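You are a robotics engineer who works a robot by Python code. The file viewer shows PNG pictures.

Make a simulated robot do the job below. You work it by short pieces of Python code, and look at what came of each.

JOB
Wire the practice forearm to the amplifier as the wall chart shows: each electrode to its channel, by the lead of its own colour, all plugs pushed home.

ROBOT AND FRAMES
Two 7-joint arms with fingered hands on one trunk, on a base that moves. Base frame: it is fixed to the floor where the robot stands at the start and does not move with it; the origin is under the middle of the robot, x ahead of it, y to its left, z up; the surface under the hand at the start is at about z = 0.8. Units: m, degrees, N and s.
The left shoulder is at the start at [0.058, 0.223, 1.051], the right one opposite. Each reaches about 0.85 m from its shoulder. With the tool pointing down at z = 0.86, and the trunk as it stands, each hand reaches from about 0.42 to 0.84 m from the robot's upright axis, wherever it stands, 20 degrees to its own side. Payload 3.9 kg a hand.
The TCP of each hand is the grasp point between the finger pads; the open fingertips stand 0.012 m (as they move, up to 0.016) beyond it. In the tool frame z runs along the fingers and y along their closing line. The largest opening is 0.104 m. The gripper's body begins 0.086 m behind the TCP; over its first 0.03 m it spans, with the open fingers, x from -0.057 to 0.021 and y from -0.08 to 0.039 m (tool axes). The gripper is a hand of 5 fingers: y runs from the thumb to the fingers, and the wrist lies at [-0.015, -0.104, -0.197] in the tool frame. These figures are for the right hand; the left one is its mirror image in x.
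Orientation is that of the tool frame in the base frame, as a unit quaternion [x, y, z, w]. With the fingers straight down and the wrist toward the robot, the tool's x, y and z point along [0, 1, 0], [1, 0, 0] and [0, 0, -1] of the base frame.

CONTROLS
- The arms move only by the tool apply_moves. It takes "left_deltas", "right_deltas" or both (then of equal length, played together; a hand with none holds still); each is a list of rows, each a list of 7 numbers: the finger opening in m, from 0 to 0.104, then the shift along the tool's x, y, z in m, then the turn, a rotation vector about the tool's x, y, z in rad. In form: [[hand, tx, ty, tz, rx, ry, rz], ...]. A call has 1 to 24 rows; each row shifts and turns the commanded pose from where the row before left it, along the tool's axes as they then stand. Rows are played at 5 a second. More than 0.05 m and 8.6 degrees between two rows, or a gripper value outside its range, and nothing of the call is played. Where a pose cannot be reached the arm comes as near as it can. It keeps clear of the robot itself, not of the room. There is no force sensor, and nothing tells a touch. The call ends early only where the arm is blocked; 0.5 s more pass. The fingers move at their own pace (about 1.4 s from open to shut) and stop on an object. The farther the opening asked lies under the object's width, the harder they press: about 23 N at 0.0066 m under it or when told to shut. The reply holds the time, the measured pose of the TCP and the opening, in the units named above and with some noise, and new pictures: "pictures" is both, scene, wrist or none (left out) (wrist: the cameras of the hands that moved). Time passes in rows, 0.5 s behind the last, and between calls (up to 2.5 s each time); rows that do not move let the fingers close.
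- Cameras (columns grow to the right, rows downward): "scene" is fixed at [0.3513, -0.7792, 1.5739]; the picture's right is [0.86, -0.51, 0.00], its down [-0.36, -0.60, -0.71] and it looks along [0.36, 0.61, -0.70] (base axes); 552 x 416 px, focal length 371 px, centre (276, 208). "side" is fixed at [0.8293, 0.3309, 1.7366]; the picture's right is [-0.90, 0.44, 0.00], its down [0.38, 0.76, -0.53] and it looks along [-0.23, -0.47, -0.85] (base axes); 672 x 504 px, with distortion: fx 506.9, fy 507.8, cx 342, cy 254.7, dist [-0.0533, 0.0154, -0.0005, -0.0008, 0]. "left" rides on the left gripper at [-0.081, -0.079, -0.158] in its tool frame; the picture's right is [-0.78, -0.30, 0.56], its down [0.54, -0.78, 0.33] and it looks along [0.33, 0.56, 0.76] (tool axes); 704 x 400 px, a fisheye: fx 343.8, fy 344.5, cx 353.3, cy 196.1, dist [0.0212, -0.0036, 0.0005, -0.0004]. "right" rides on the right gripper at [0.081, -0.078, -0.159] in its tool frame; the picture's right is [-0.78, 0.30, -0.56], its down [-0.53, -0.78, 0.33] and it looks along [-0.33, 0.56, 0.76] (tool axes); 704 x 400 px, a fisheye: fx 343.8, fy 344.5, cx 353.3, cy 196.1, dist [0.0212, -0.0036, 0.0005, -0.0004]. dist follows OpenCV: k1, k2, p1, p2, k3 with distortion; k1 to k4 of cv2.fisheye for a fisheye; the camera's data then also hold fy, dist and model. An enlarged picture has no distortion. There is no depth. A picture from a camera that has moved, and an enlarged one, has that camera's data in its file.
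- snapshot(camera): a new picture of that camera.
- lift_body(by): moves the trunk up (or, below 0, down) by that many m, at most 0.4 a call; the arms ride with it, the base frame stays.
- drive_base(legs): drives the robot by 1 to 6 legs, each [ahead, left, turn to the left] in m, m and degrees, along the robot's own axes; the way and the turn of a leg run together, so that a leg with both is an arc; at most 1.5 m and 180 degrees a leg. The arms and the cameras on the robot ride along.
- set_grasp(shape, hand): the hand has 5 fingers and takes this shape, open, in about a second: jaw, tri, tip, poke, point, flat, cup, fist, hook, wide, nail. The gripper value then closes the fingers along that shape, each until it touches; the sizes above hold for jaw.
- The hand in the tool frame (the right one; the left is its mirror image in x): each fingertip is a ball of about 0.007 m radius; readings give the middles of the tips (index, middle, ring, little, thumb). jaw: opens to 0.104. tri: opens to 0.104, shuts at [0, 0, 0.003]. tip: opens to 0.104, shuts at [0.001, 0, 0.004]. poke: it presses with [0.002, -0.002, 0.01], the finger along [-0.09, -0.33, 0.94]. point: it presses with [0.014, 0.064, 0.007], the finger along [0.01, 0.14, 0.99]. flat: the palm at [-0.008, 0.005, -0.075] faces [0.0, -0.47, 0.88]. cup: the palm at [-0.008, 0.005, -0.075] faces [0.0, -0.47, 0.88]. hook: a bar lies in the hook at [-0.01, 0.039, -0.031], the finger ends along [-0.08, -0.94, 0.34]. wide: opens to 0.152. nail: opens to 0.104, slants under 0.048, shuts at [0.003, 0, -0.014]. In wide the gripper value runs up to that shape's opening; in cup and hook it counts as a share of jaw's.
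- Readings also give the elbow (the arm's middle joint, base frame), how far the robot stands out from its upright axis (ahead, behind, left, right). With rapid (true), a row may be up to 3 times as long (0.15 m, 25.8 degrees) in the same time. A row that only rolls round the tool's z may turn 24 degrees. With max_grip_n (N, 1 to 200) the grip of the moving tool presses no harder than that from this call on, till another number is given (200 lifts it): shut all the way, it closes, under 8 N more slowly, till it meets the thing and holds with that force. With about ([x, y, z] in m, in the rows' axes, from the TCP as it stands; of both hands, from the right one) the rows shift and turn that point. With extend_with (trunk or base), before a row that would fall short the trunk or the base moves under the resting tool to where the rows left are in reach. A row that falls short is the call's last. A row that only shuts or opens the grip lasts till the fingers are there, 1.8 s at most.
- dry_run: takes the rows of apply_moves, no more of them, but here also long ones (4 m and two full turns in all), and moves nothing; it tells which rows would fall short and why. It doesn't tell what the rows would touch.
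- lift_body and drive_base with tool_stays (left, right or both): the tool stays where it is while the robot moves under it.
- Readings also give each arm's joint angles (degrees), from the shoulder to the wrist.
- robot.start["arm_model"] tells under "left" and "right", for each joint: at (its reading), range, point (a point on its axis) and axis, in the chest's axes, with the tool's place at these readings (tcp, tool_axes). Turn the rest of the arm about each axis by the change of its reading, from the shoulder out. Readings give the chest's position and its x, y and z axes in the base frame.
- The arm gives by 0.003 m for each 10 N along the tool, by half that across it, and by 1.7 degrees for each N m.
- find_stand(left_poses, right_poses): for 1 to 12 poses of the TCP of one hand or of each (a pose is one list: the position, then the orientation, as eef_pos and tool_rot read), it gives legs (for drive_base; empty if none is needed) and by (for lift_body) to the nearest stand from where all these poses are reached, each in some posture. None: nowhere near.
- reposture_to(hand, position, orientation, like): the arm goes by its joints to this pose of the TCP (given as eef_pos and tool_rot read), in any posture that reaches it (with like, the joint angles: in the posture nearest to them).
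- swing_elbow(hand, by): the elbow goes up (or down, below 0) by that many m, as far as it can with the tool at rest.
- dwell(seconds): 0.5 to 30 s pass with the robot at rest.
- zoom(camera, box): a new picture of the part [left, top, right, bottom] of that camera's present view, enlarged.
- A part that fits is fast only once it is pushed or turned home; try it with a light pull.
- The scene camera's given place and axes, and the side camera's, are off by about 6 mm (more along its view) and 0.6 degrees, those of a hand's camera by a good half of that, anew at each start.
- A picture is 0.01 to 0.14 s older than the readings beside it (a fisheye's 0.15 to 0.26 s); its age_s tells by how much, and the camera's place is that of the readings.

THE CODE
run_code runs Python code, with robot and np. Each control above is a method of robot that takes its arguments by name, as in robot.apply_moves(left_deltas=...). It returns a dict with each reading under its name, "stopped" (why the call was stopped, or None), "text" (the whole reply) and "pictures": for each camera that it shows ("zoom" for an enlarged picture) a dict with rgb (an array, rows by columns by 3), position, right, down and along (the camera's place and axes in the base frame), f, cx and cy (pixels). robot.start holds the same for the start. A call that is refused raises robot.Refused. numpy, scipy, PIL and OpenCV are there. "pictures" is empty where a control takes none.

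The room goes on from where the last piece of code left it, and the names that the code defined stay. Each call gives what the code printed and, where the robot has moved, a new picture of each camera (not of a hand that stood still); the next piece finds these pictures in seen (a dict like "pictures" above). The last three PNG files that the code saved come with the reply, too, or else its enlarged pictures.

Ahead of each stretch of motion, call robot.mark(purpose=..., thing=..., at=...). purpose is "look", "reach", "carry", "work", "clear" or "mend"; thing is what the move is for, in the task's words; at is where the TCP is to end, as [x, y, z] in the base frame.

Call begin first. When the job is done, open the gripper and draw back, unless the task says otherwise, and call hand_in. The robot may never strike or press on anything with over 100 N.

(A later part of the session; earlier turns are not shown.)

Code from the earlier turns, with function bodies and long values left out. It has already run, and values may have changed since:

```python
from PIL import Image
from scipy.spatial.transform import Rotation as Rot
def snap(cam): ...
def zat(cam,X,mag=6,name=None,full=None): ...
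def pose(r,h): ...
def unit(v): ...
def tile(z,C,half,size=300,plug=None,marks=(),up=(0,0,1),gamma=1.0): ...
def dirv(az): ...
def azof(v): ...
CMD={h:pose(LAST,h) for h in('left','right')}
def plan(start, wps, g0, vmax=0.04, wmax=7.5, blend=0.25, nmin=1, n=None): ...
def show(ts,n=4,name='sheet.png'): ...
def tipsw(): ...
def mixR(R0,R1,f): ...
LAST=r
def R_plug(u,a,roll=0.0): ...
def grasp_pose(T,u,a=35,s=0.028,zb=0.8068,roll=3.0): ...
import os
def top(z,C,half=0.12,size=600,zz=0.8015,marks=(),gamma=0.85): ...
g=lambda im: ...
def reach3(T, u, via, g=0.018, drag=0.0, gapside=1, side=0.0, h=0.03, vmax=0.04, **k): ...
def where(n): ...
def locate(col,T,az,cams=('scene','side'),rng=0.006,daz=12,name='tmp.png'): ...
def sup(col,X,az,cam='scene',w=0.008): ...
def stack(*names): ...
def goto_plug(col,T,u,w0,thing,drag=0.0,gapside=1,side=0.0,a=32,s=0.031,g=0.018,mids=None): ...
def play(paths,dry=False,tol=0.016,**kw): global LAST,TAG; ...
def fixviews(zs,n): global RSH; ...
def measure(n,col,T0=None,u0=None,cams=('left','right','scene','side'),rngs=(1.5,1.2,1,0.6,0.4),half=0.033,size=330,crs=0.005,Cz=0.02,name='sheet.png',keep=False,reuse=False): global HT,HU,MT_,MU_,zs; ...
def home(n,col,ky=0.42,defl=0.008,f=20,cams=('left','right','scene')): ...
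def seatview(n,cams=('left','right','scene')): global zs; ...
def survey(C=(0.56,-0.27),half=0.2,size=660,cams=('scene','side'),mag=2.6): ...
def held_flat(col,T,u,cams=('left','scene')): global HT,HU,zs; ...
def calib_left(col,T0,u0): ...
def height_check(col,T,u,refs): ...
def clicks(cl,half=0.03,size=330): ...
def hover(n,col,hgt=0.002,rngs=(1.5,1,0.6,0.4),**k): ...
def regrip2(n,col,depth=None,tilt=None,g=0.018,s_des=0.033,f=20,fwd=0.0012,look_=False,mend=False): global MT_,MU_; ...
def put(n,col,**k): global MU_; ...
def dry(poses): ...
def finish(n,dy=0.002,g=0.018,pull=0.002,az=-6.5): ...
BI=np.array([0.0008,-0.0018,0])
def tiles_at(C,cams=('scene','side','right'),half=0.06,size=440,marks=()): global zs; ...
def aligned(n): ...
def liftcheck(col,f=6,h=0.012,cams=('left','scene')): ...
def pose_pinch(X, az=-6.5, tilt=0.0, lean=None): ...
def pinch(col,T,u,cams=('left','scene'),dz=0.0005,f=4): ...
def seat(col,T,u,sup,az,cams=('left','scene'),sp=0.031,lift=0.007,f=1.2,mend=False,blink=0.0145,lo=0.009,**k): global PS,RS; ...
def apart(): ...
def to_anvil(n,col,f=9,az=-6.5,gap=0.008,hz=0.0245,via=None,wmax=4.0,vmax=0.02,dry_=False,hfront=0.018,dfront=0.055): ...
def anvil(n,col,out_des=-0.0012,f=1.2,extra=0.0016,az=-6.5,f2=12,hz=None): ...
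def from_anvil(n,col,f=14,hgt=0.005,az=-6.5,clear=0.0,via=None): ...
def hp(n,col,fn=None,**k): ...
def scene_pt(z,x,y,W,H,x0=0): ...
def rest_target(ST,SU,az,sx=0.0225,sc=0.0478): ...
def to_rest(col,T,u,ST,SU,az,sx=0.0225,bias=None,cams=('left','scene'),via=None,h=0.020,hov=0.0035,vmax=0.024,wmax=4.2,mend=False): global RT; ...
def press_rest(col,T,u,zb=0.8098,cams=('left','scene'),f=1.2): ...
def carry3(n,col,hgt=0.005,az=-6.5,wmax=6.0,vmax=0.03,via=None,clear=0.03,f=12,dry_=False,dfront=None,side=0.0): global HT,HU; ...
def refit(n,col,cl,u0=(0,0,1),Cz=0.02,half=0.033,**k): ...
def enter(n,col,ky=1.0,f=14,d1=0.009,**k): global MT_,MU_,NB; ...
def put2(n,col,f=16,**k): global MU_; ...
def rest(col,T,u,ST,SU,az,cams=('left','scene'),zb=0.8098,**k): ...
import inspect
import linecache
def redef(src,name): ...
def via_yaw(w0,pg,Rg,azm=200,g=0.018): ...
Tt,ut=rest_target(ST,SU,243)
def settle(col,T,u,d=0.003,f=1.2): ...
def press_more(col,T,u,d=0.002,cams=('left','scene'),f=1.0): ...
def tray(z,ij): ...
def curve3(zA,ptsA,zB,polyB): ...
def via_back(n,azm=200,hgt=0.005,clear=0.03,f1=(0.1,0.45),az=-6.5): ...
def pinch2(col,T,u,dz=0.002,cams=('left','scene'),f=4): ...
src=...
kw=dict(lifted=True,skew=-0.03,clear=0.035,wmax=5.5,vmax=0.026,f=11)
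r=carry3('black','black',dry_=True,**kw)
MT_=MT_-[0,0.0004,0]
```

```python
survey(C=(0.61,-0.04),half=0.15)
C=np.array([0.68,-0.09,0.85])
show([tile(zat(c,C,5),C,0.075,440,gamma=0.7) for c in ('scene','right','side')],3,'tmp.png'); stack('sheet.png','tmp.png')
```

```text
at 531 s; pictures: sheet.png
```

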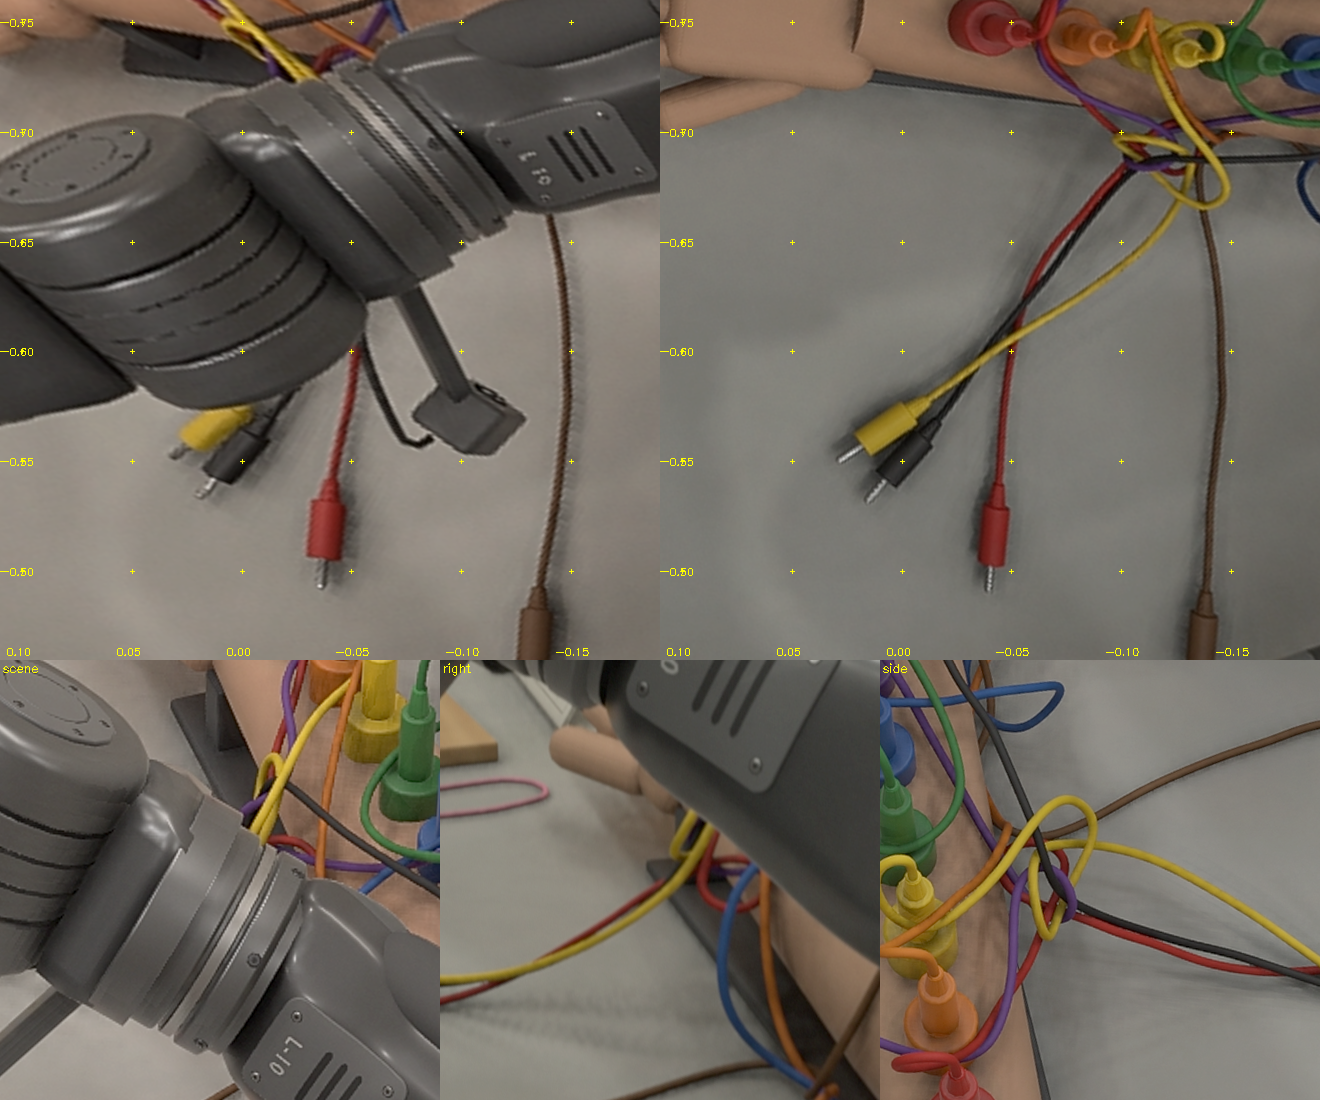

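```python
YT,YU=locate('yellow',(0.549,0.030),123,cams=('side','scene'),rng=0.005)
K1T,K1U=locate('black',(0.532,0.017),135,cams=('side','scene'),rng=0.005,name='tmp2.png')
for s in (0.016,0.022,0.028,0.034,0.04):
    c=YT+YU*s; d=c-K1T; print(s,'along K1 %.1f lateral %.1f'%(d@K1U*1000,np.linalg.norm(d-K1U*(d@K1U))*1000))
C=np.array([0.558,0.005,0.805])
show([tile(zat(c,C,6),C,0.04,660,gamma=0.65,plug=[(YT,YU),(K1T,K1U)]) for c in ('scene','side')],2)
os.remove('tmp.png'); os.remove('tmp2.png')
```

```text
lying yellow tip [0.5508 0.0301 0.8054] az 124.7 score 1.73 [[24, 1, 8, 0], [13, 14, 7, 5]] [0.1, 0.1]
lying black tip [0.5323 0.0176 0.8054] az 138.2 score 1.43 [[20, 8, 11, 4], [21, 6, 10, 4]] [0.1, 0.1]
0.016 along K1 21.0 lateral 17.9
0.022 along K1 26.8 lateral 16.5
0.028 along K1 32.7 lateral 15.1
0.034 along K1 38.5 lateral 13.7
0.04 along K1 44.3 lateral 12.3
at 531 s; pictures: sheet.png
```

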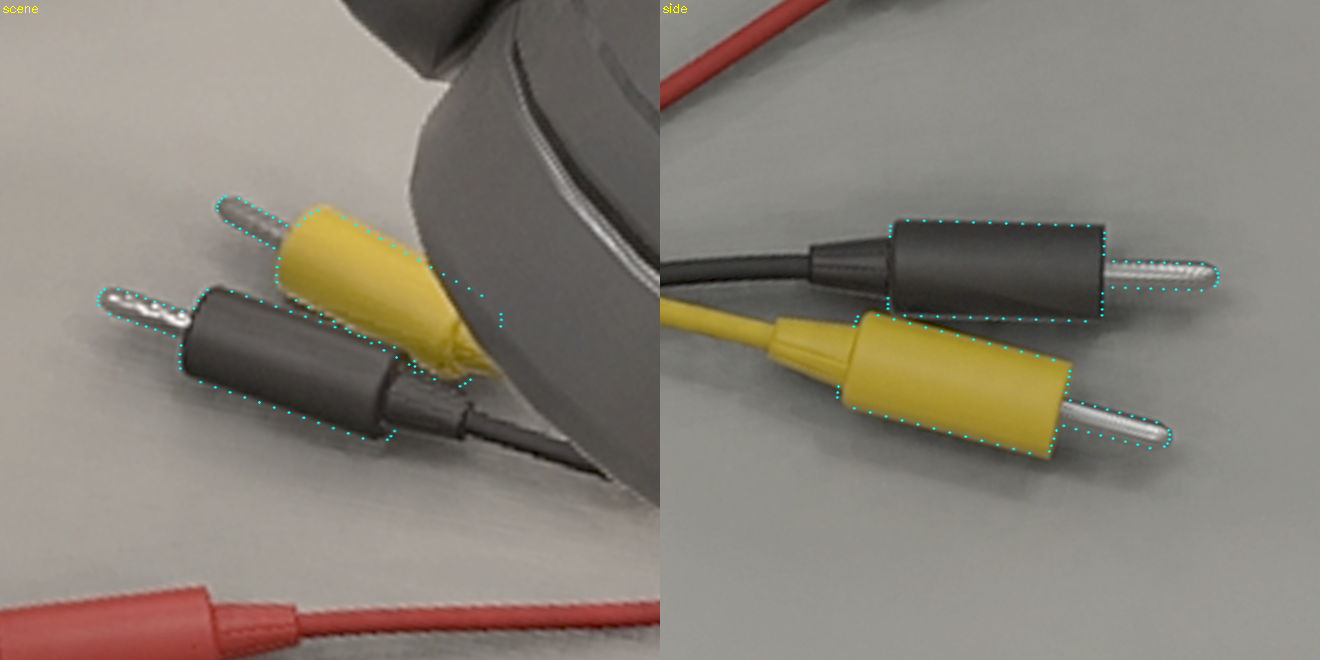

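```python
def vpose(T,u,s,z,a=32,off=0.0,roll=0.0):
    R=R_plug(u,a,roll); c=T+u*s+unit(np.r_[R[:2,1],0])*off; c[2]=z
    return c-R@np.array([0,0,0.0037]),R
pv,Rv=vpose(YT-BI,YU,0.022,0.8215,off=-0.001)
p0,R0=CMD['left']; pm,_=pose(LAST,'left'); w0=(pm-dirv(-6.5)*0.035+[0,0,0.018],R0,0.018)
def vpath(w0): return plan(CMD['left'],[w0,(np.array([0.62,-0.22,0.95]),mixR(R0,Rv,0.28),0.012),(np.array([0.57,-0.05,0.89]),mixR(R0,Rv,0.8),0.004),(pv+[0,0,0.025],Rv,0.001),(pv,Rv,0.001)],0.018,vmax=0.04,wmax=7.3,blend=0.5)
r=play({'left':vpath(w0)},dry=True)
if r['text'].startswith('every row'):
    w0=finish('black')
    robot.mark(purpose='reach',thing='yellow plug that lies against the black one',at=list(map(float,pv)))
    play({'left':vpath(w0)}); tw=tipsw(); print(tw,LAST['left_fingertips'][0],LAST['left_fingertips'][4])
    y=unit(np.r_[Rv[:2,1],0]); print('lateral (index side +) of tips from yellow axis',((tw-YT)@y*1000).round(1),'along',((tw-YT)@YU*1000).round(1))
    C=YT+YU*0.025
    show([tile(zat(c,C,6 if c!='left' else 3.2),C,0.04,440,gamma=0.65,plug=[(YT,YU),(K1T,K1U)]) for c in ('left','scene','side')],3)
```

```text
DRY 18 every row is in reach
left fingertips at the last pose, as now bent (base frame): [[0.555, 0.009, 0.825], [0.589, -0.016, 0.873], [0.601, -0.03, 0.871], [0.608, -0.041, 0.869], [0.573, 0.019, 0.826]]
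left t 532.8 p [ 0.7181 -0.3074  0.9094] err mm [0.5 0.7 1.1] deg [ 0.27 -0.26  0.16] gap 0.0191 q [ 74  26 -88  90  18 -35 -16] elbow [0.46 0.09 1.06]
left t 536.9 p [0.5653 0.0139 0.8283] err mm [0.9 1.1 3.6] deg [ 0.11 -0.2   0.1 ] gap 0.0 q [  83   30 -106   53  120 -108 -103] elbow [0.47 0.11 1.1 ]
[[0.5593 0.0155 0.8266]
 [0.5693 0.0179 0.8252]] [-0.0032, 0.004, 0.0039] [0.0008, -0.0056, 0.0032]
lateral (index side +) of tips from yellow axis [ 1.3 -8.3] along [17.1 20.8]
at 537 s; pictures: scene, left, side, sheet.png
```

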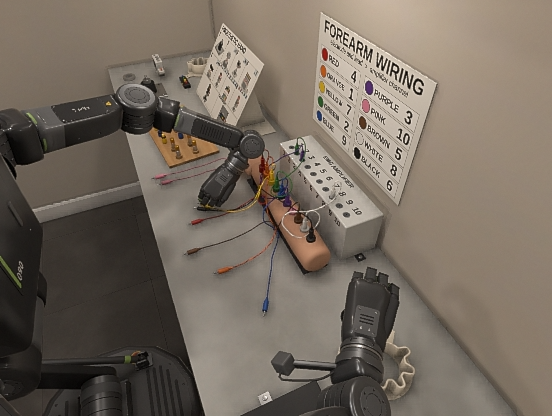

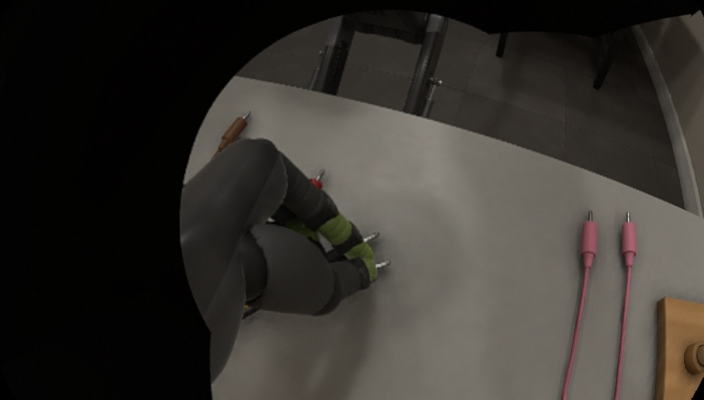

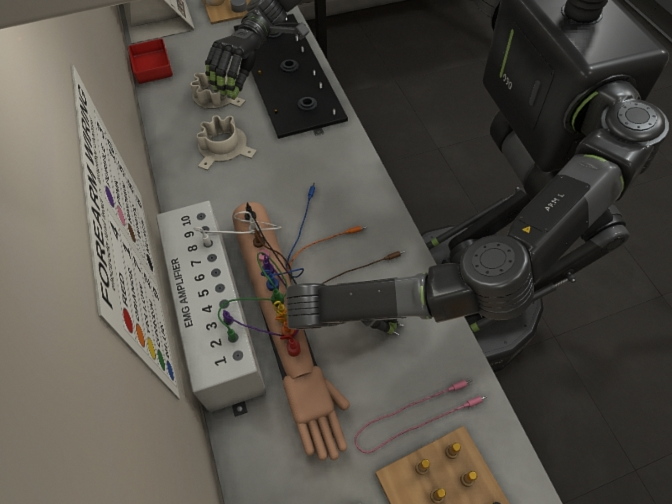

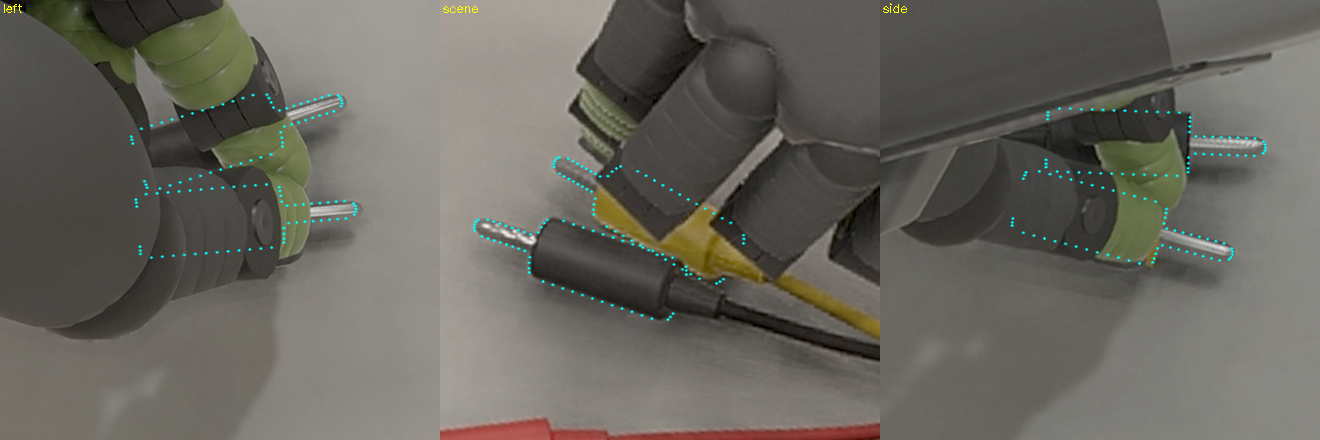

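```python
p0,R0=CMD['left']; pm,Rm=pose(LAST,'left'); bias=pm-p0
pv,Rv=vpose(YT,YU,0.023,0.8138,a=26,off=-0.0008); pv=pv-bias*[0.6,0.6,0.85]; y=unit(np.r_[Rv[:2,1],0]); up=np.array([0,0,1.]); G=0.0035
path=[(pv+up*0.007,mixR(R0,Rv,0.7),G),(pv+up*0.003,Rv,G),(pv,Rv,G)]+[(pv-y*d,Rv,G) for d in (0.003,0.008,0.013,0.018,0.018)]
if dry([(p,R) for p,R,_ in path]):
    robot.mark(purpose='work',thing='yellow plug: slide it off the black one',at=list(map(float,pv-y*0.018)))
    play({'left':path}); tw=tipsw(); print(tw,LAST['left_fingertips'][0],LAST['left_fingertips'][4])
    C=YT+YU*0.025-y*0.008
    show([tile(zat(c,C,6 if c!='left' else 3.2),C,0.04,440,gamma=0.65,plug=[(YT-y*0.018,YU),(K1T,K1U)]) for c in ('left','scene','side')],3)
```

```text
every row is in reach

left t 538.7 p [0.5797 0.0199 0.818 ] err mm [-0.  -0.1  4. ] deg [ 0.33 -0.31 -0.07] gap 0.0044 q [  83   31 -106   51  120 -105 -109] elbow [0.46 0.12 1.1 ]
[[0.5711 0.0163 0.8141]
 [0.5864 0.0256 0.8156]] [-0.0001, 0.0091, 0.0043] [0.0003, -0.0087, 0.0026]
at 539 s; pictures: scene, left, side, sheet.png
```

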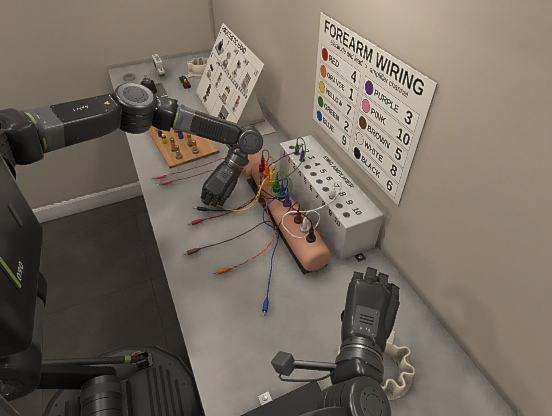

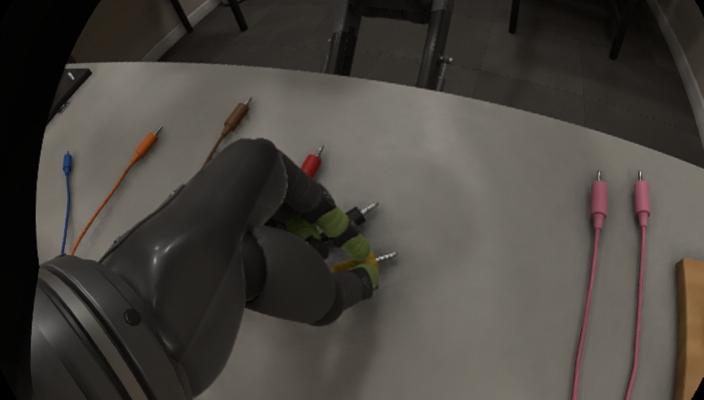

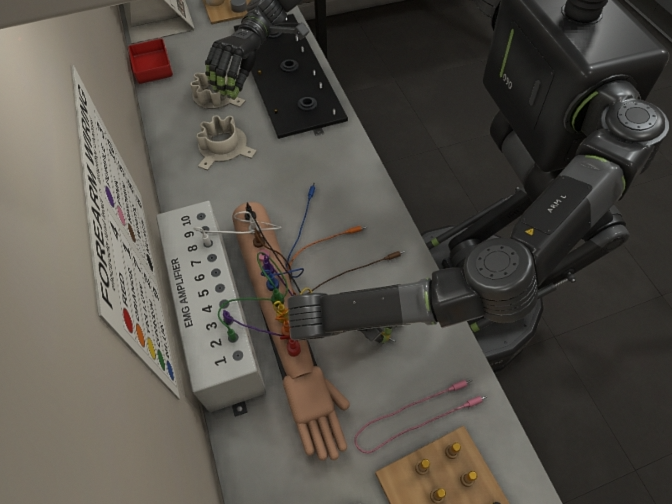

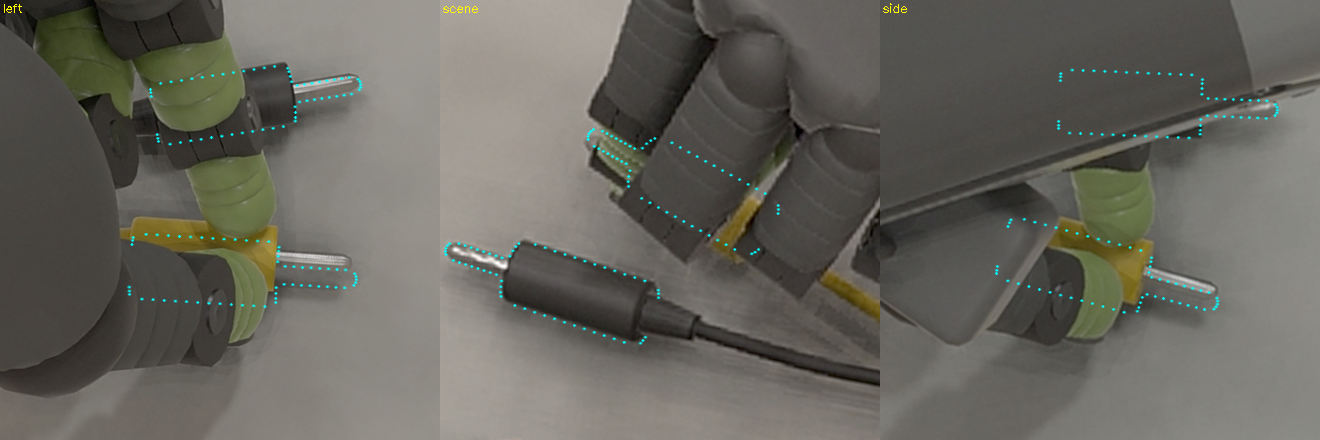

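```python
T,u=locate('yellow',(YT-y*0.0155)[:2],124,cams=('left','side'),rng=0.003,daz=8,name='tmp.png')
p0,R0=CMD['left']; pm,Rm=pose(LAST,'left')
pg,Rg=grasp_pose(T-BI*0.3,-dirv(azof(-u)+2),a=26,s=0.028); pg=pg-up*0.0015
path=[(p0+up*0.002,R0,0.018),(pg+up*0.009,Rg,0.018),(pg+up*0.004,Rg,0.018),(pg+up*0.001,Rg,0.018),(pg,Rg,0.018)]
if dry([(p,R) for p,R,_ in path]):
    robot.mark(purpose='reach',thing='yellow plug',at=list(map(float,pg)))
    play({'left':path}); tw=tipsw(); print(tw[:,2],'mid - plug',((tw.mean(0)-(T+u*0.028))*1000).round(1),LAST['left_fingertips'][0],LAST['left_fingertips'][4])
    if tw[:,2].mean()<0.8105 and np.linalg.norm((tw.mean(0)-(T+u*0.028))[:2])<0.004:
        T,u=pinch2('yellow',T,u,dz=0.0012,cams=('left','scene','side')); stack('tmp.png','sheet.png')
```

```text
lying yellow tip [0.5649 0.0389 0.8054] az 123.2 score 0.61 [[7, 8, 9, 2], [1, 9, 8, 3]] [1.1, 0.0]
every row is in reach

left t 540.1 p [0.5816 0.0142 0.8143] err mm [0.5 0.2 5.7] deg [ 0.45 -0.08 -0.07] gap 0.0185 q [  83   31 -106   52  119 -103 -106] elbow [0.46 0.11 1.1 ]
[0.8104 0.8125] mid - plug [0.7 0.8 6. ] [-0.0006, 0.016, 0.0036] [-0.0005, -0.0169, 0.0034]
at 540 s; pictures: scene, left, side, tmp.png
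```

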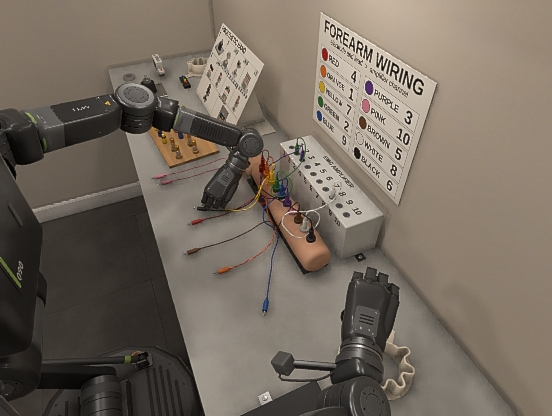

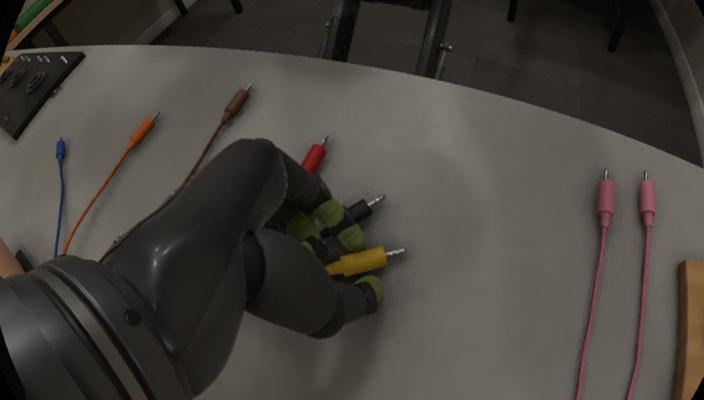

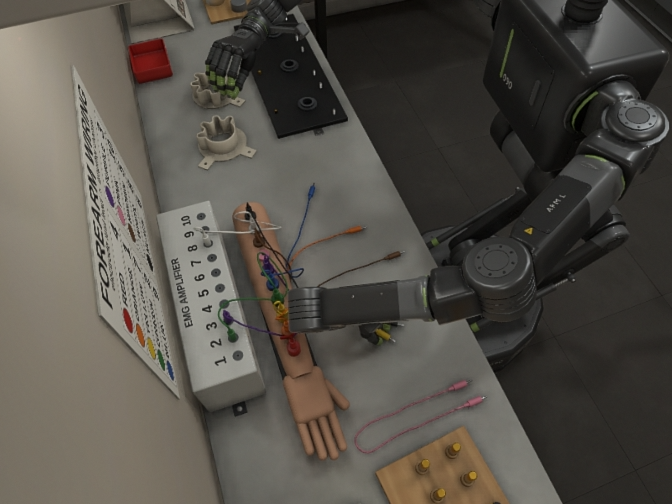

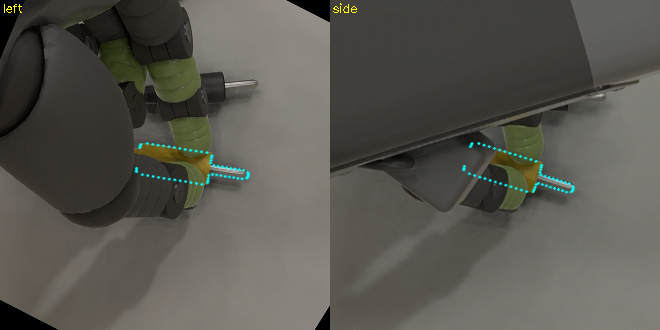

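```python
pm,Rm=pose(LAST,'left'); print('wrist',pm+Rm@np.array([0.015,-0.104,-0.197]),tipsw())
T2,u2=locate('yellow',T[:2]+[-0.003,-0.002],124,cams=('left','side'),rng=0.005,daz=12,name='tmp.png')
C=T+u*0.025
a=[tile(zat(c,C,6 if c!='left' else 3.2),C,0.035,440,gamma=0.65,plug=[(T2,u2)]) for c in ('left','scene','side')]
C=np.array([0.70,-0.04,0.92]); b=[tile(zat(c,C,4),C,0.11,440,gamma=0.65) for c in ('scene','right','side')]
show(a+b,3); os.remove('tmp.png')
y=unit(np.r_[Rm[:2,1],0]); print('lateral of tips',((tipsw()-T2)@y*1000).round(1),'along',((tipsw()-T2)@u2*1000).round(1))
```

```text
wrist [ 0.7164 -0.0142  0.99  ] [[0.5674 0.0069 0.8104]
 [0.5944 0.0256 0.8125]]
lying yellow tip [0.5652 0.0392 0.8056] az 119.4 score 1.68 [[24, 12, 14, 0], [24, 8, 8, 3]] [1.8, 0.1]
lateral of tips [ 16.8 -16.1] along [29.3 26.2]
at 540 s; pictures: sheet.png
```

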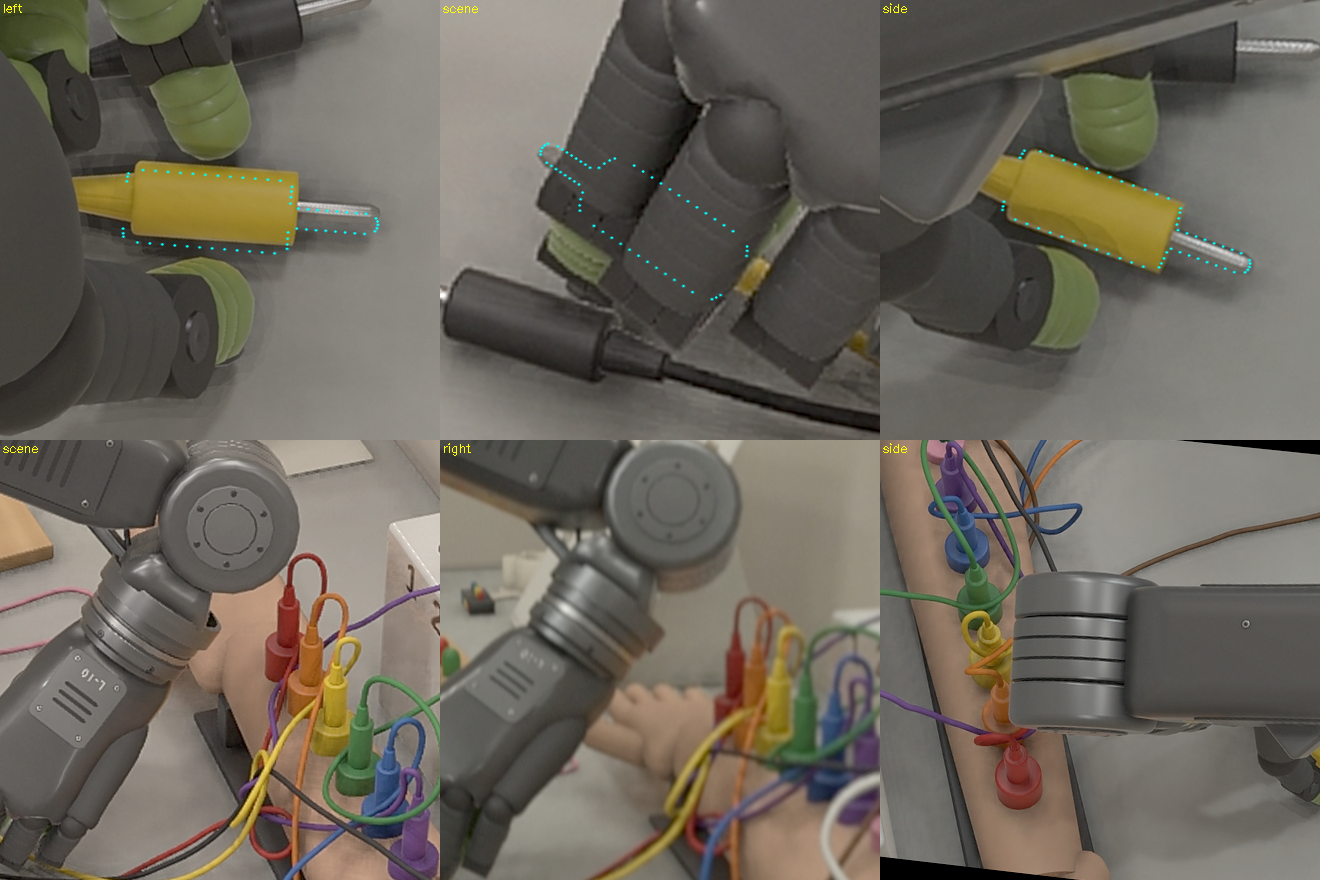

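```python
T,u=pinch2('yellow',T2,u2,dz=0.0003,cams=('left','scene','side'))
```

```text
left t 541.3 p [0.5817 0.0156 0.812 ] err mm [0.6 1.3 3.7] deg [ 0.4  -0.18 -0.09] gap 0.0164 q [  83   31 -106   52  118 -103 -106] elbow [0.47 0.11 1.1 ]
[-0.0016, 0.011, 0.003] [0.0002, -0.0135, 0.0014]
[[16, 13, 13, 2], [0, 5, 0, 5], [15, 8, 4, 2]] T [0.5677 0.0415 0.8055] az 119.6 pinch at 28.4 off [ 2.1 -0.2  4.2] apart 24.6 z [0.8094 0.8115]
at 541 s; pictures: scene, side, sheet.png
```

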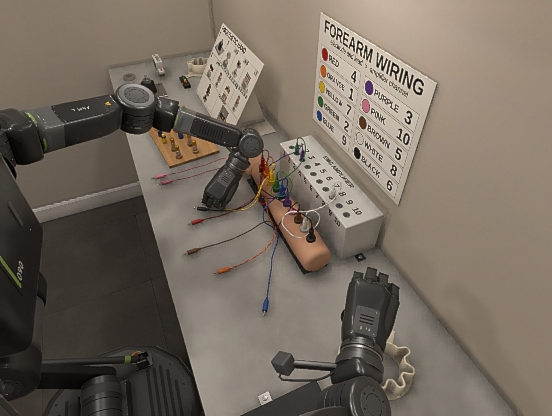

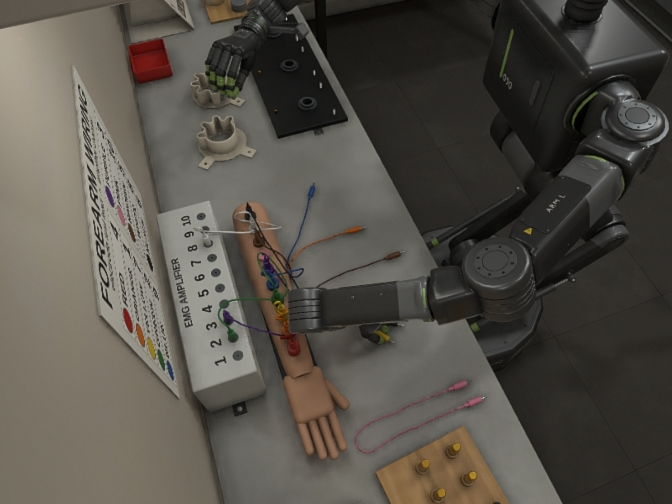

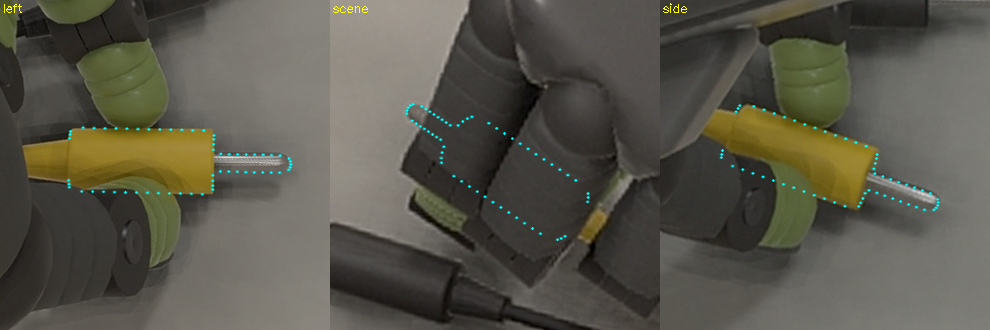

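```python
p0,R0=CMD['left']
play({'left':[(p0+up*0.0006,R0,0.0)]*2},max_grip_n=5); print(LAST['left_fingertips'][0],LAST['left_fingertips'][4])
T,u=held_flat('yellow',T,u,('left','side'))
```

```text
left t 542.2 p [0.5816 0.0155 0.8121] err mm [0.5 1.2 3.2] deg [ 0.4  -0.18 -0.09] gap 0.015 q [  83   31 -106   52  118 -103 -106] elbow [0.47 0.11 1.1 ]
[-0.0003, 0.0101, 0.0027] [0.0002, -0.0135, 0.0014]
[[15, 13, 13, 2], [15, 8, 4, 3]] T [0.5678 0.0418 0.8056] az 119.6 pinch at 29.0 off [1.9 0.5 4. ] apart 23.6 z [0.8092 0.8116]
at 542 s; pictures: scene, side, sheet.png
```

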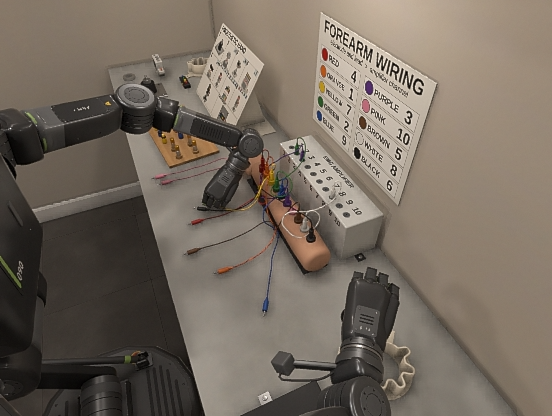

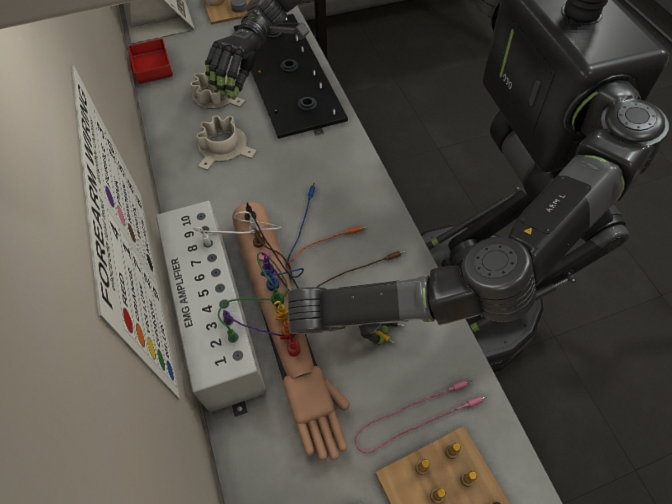

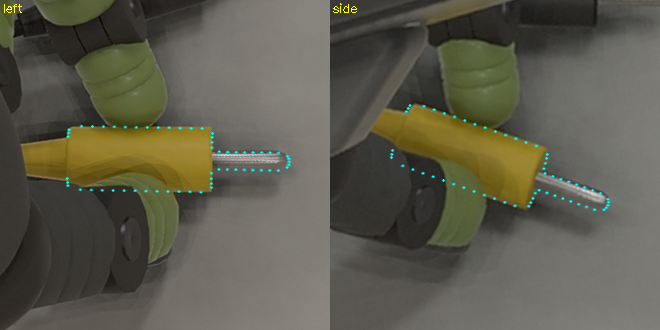

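```python
def put_aside(col,T,u,X,az,h=0.02,f=5,vmax=0.016,wmax=4.2,bias=(0,-0.0005,0.0015),thing=None,sx=0.0225):
    p0,R0=CMD['left']; pm,_=pose(LAST,'left'); Tt=np.r_[np.array(X)+dirv(az)[:2]*sx,T[2]]
    D=Rot.from_rotvec([0,0,np.radians((az-azof(-u)+180)%360-180)]).as_matrix(); p1=Tt+D@(pm-T)-np.array(bias); R1=D@R0; zt=p1[2]+h
    a=p0+(p1-p0)*0.08; a[2]=zt; c=p0+(p1-p0)*0.9; c[2]=zt
    path=[(p0+up*0.0055,R0,0.0)]+plan((p0+up*0.0055,R0),[(a,mixR(R0,R1,0.1)),(c,mixR(R0,R1,0.92)),(p1+up*0.003,R1)],0.0,vmax=vmax,wmax=wmax)+[(p1,R1,0.0)]
    robot.mark(purpose='carry',thing=thing or '%s plug aside'%col,at=list(map(float,p1)))
    play({'left':path},hold=True,max_grip_n=f); return Tt,D@u
Tt,ut=put_aside('yellow',T,u,(0.555,-0.105),192,thing='yellow plug off the black lead, to lie as a rest')
print(LAST['left_fingertips'][0],LAST['left_fingertips'][4],tipsw()[:,2])
YT,YU=locate('yellow',Tt,192,cams=('left','scene','side'),rng=0.004,name='tmp.png')
K1T,K1U=locate('black',K1T,138,cams=('side','scene'),rng=0.005,name='tmp2.png'); stack('tmp.png','tmp2.png')
```

```text
left t 546.9 p [ 0.5626 -0.1042  0.8113] err mm [ 0.4 -0.3  0.7] deg [ 0.36 -0.32 -0.31] gap 0.0 q [  81   48 -103   83  129  -52  -40] elbow [0.42 0.21 1.11]
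Traceback (most recent call last):
  File "code245", line 8, in <module>
    Tt,ut=put_aside('yellow',T,u,(0.555,-0.105),192,thing='yellow plug off the black lead, to lie as a rest')
          ~~~~~~~~~^^^^^^^^^^^^^^^^^^^^^^^^^^^^^^^^^^^^^^^^^^^^^^^^^^^^^^^^^^^^^^^^^^^^^^^^^^^^^^^^^^^^^^^^^^
  File "code245", line 7, in put_aside
    play({'left':path},hold=True,max_grip_n=f); return Tt,D@u
    ~~~~^^^^^^^^^^^^^^^^^^^^^^^^^^^^^^^^^^^^^^
RuntimeError: plug lost
at 547 s; pictures: scene, left, side
```

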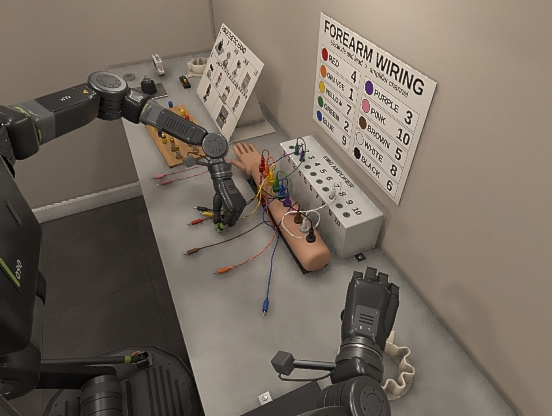

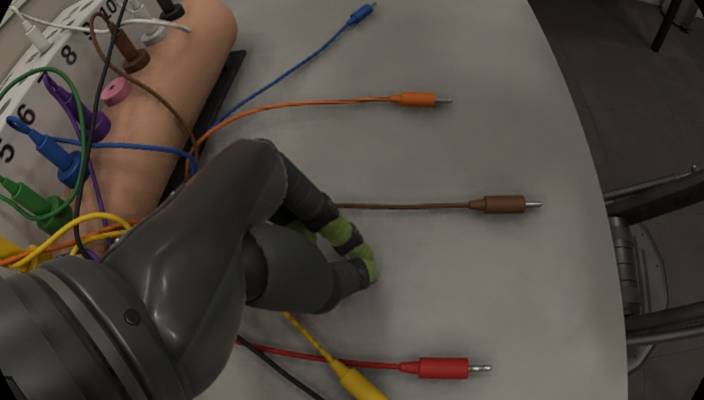

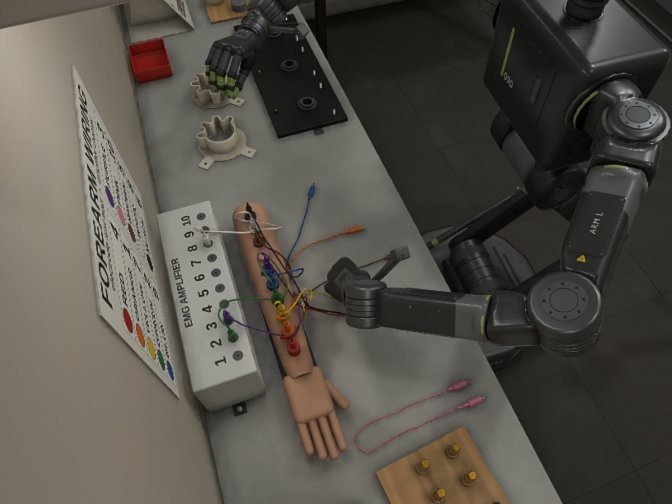

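```python
C=np.array([0.55,-0.025,0.805])
a=[top(zat('scene',C,6),C[:2],0.07,660,zz=0.8055),top(snap('left'),C[:2],0.07,660,zz=0.8055)]
show(a,2)
```

```text
at 547 s; pictures: sheet.png
```

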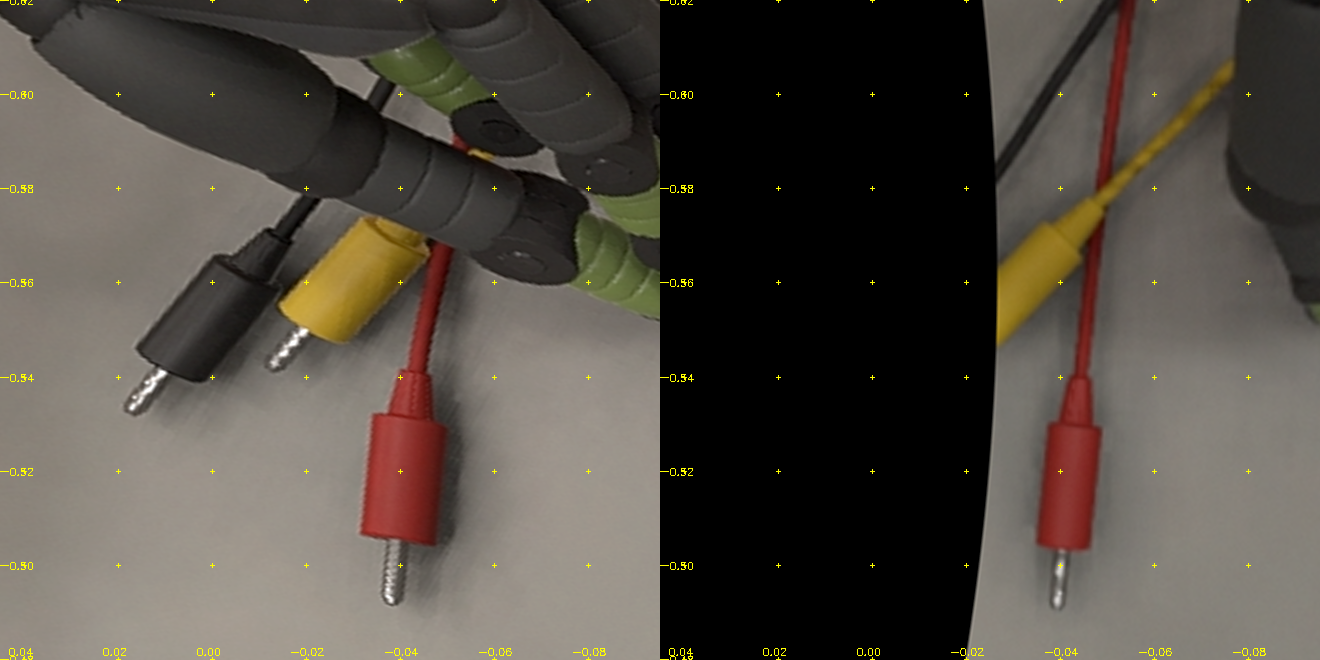

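```python
import re
ks=sorted([k for k in linecache.cache if re.fullmatch(r'code\d+',k)],key=lambda s:int(s[4:])); print(len(ks),ks[:3],ks[-3:])
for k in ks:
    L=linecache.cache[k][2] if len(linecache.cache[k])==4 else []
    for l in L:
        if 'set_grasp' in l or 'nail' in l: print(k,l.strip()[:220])
```

```text
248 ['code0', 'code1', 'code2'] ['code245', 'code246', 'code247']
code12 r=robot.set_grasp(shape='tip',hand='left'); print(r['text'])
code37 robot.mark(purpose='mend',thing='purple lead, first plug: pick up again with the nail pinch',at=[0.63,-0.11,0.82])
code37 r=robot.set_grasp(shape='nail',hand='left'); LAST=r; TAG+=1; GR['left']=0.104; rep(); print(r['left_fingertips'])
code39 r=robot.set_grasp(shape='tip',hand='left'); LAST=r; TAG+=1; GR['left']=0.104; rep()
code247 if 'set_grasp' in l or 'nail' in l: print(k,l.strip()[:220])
at 547 s; pictures: none, as the robot has not moved
```

```python
YT,YU=locate('yellow',(0.541,-0.012),135,cams=('scene',),rng=0.004,name='tmp.png')
K1T,K1U=locate('black',K1T,138,cams=('scene',),rng=0.004,name='tmp2.png')
Image.fromarray(np.hstack([np.array(Image.open(f))[:330,:330] for f in ('tmp.png','tmp2.png')])).save('sheet.png'); os.remove('tmp.png'); os.remove('tmp2.png')
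y=unit(np.cross([0,0,1.],K1U))
for s in (0,0.007,0.014,0.027):
    d=YT+YU*s-K1T; print(s,'along K1 %.1f lateral %.1f'%(d@K1U*1000,d@y*1000))
print(CMD['left'][0],tipsw())
```

```text
lying yellow tip [ 0.5422 -0.0109  0.8054] az 134.1 score 0.91 [[24, 5, 14, 2]] [0.0]
lying black tip [0.532  0.0177 0.8054] az 139.7 score 0.77 [[22, 4, 9, 5]] [0.0]
0 along K1 26.3 lateral -15.2
0.007 along K1 33.2 lateral -15.9
0.014 along K1 40.2 lateral -16.6
0.027 along K1 53.1 lateral -17.9
[ 0.5622 -0.1039  0.8106] [[ 0.5614 -0.109   0.8077]
 [ 0.5609 -0.1005  0.8088]]
at 547 s; pictures: sheet.png
```

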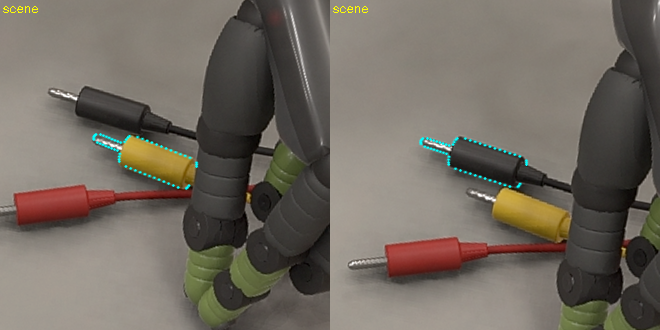

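```python
pg,Rg=grasp_pose(K1T-BI*0.3,K1U,a=32,s=0.029,zb=0.8055); p0,R0=CMD['left']
robot.mark(purpose='reach',thing='other plug of the black lead',at=list(map(float,pg)))
Tg,ug=reach3(K1T-BI*0.3,K1U,[(p0+[0,0.004,0.022],mixR(R0,Rg,0.15),0.008)],a=32,s=0.029,g=0.018,h=0.016,drag=0.010,gapside=1,zb=0.8055)
print(LAST['left_fingertips'][0],LAST['left_fingertips'][4])
T,u=locate('black',Tg+BI*0.3,139,cams=('left','side','scene'),rng=0.005,daz=16,name='tmp.png')
pm,Rm=pose(LAST,'left'); y=unit(np.r_[Rm[:2,1],0]); print('lateral of tips',((tipsw()-T)@y*1000).round(1),'along',((tipsw()-T)@u*1000).round(1))
C=T+u*0.028; show([tile(zat(c,C,6 if c!='left' else 3.2),C,0.035,440,gamma=0.65,plug=[(T,u),(YT,YU)]) for c in ('left','scene','side')],3); os.remove('tmp.png')
```

```text
left t 551.5 p [0.5617 0.005  0.8116] err mm [0.2 0.4 3.5] deg [ 0.15 -0.37 -0.18] gap 0.0181 q [  81   33 -104   53  124 -101  -91] elbow [0.46 0.12 1.09]
20 tips z [0.8084 0.8103] mid - plug [0.7 0.5 3.9]
[-0.0009, 0.0142, 0.0033] [-0.0004, -0.0171, 0.003]
lying black tip [0.5445 0.0314 0.8053] az 121.7 score 1.26 [[5, 8, 4, 1], [2, 7, 2, 0], [4, 3, 7, 0]] [1.9, 0.0, 0.2]
lateral of tips [23.  -8.3] along [33.4 24.4]
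at 551 s; pictures: scene, left, side, sheet.png
```

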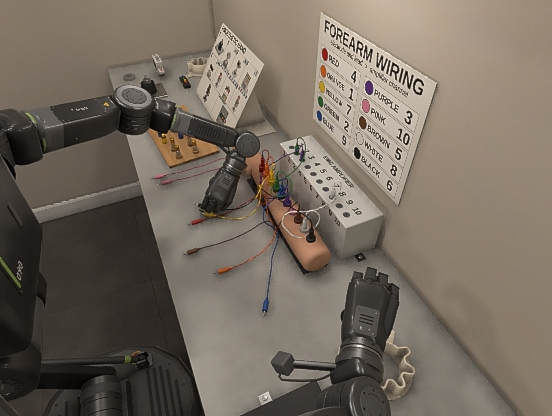

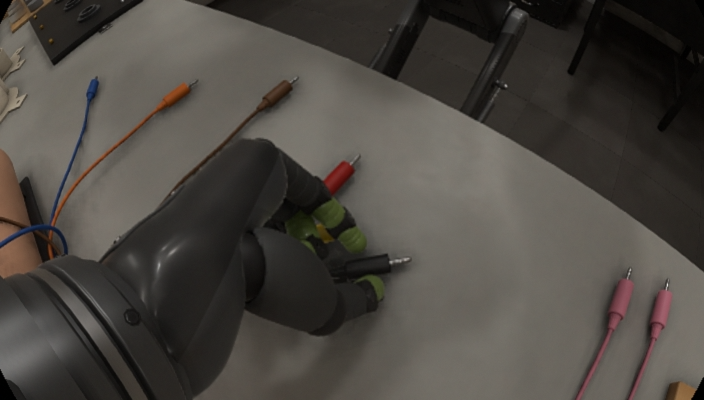

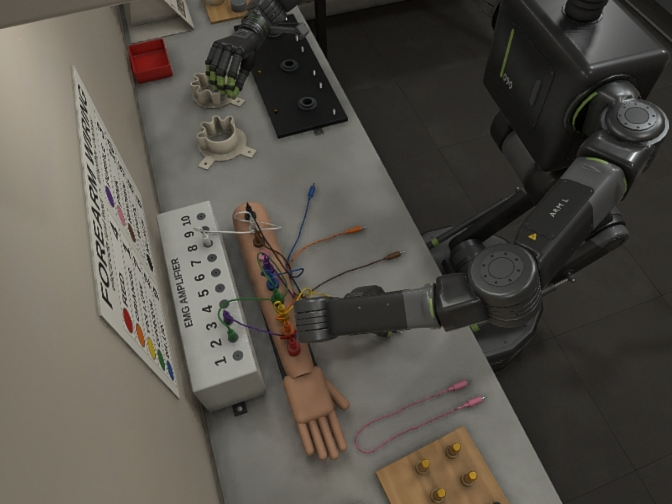

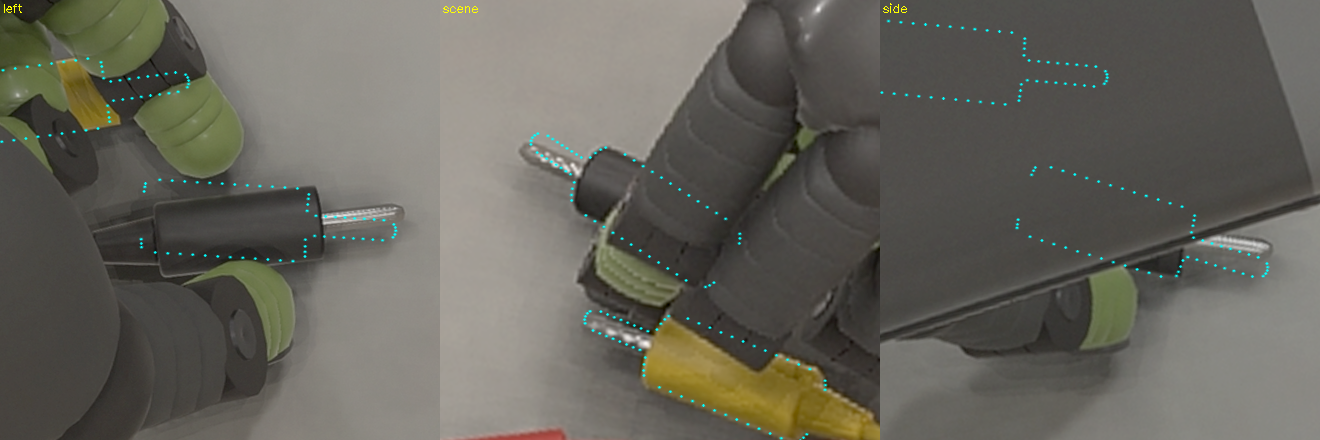

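```python
T,u=locate('black',(0.541,0.0295),131,cams=('left','scene'),rng=0.002,daz=4,name='tmp.png')
print('lateral of tips',((tipsw()-T)@y*1000).round(1),'along',((tipsw()-T)@u*1000).round(1))
C=T+u*0.028; show([tile(zat(c,C,6 if c!='left' else 3.2),C,0.035,440,gamma=0.65,plug=[(T,u)]) for c in ('left','scene','side')],3); os.remove('tmp.png')
```

```text
lying black tip [0.5418 0.0295 0.8053] az 132.5 score 1.00 [[18, 9, 10, 5], [5, 7, 8, 5]] [1.6, 0.1]
lateral of tips [ 19.8 -11.4] along [30.7 27.5]
at 551 s; pictures: sheet.png
```

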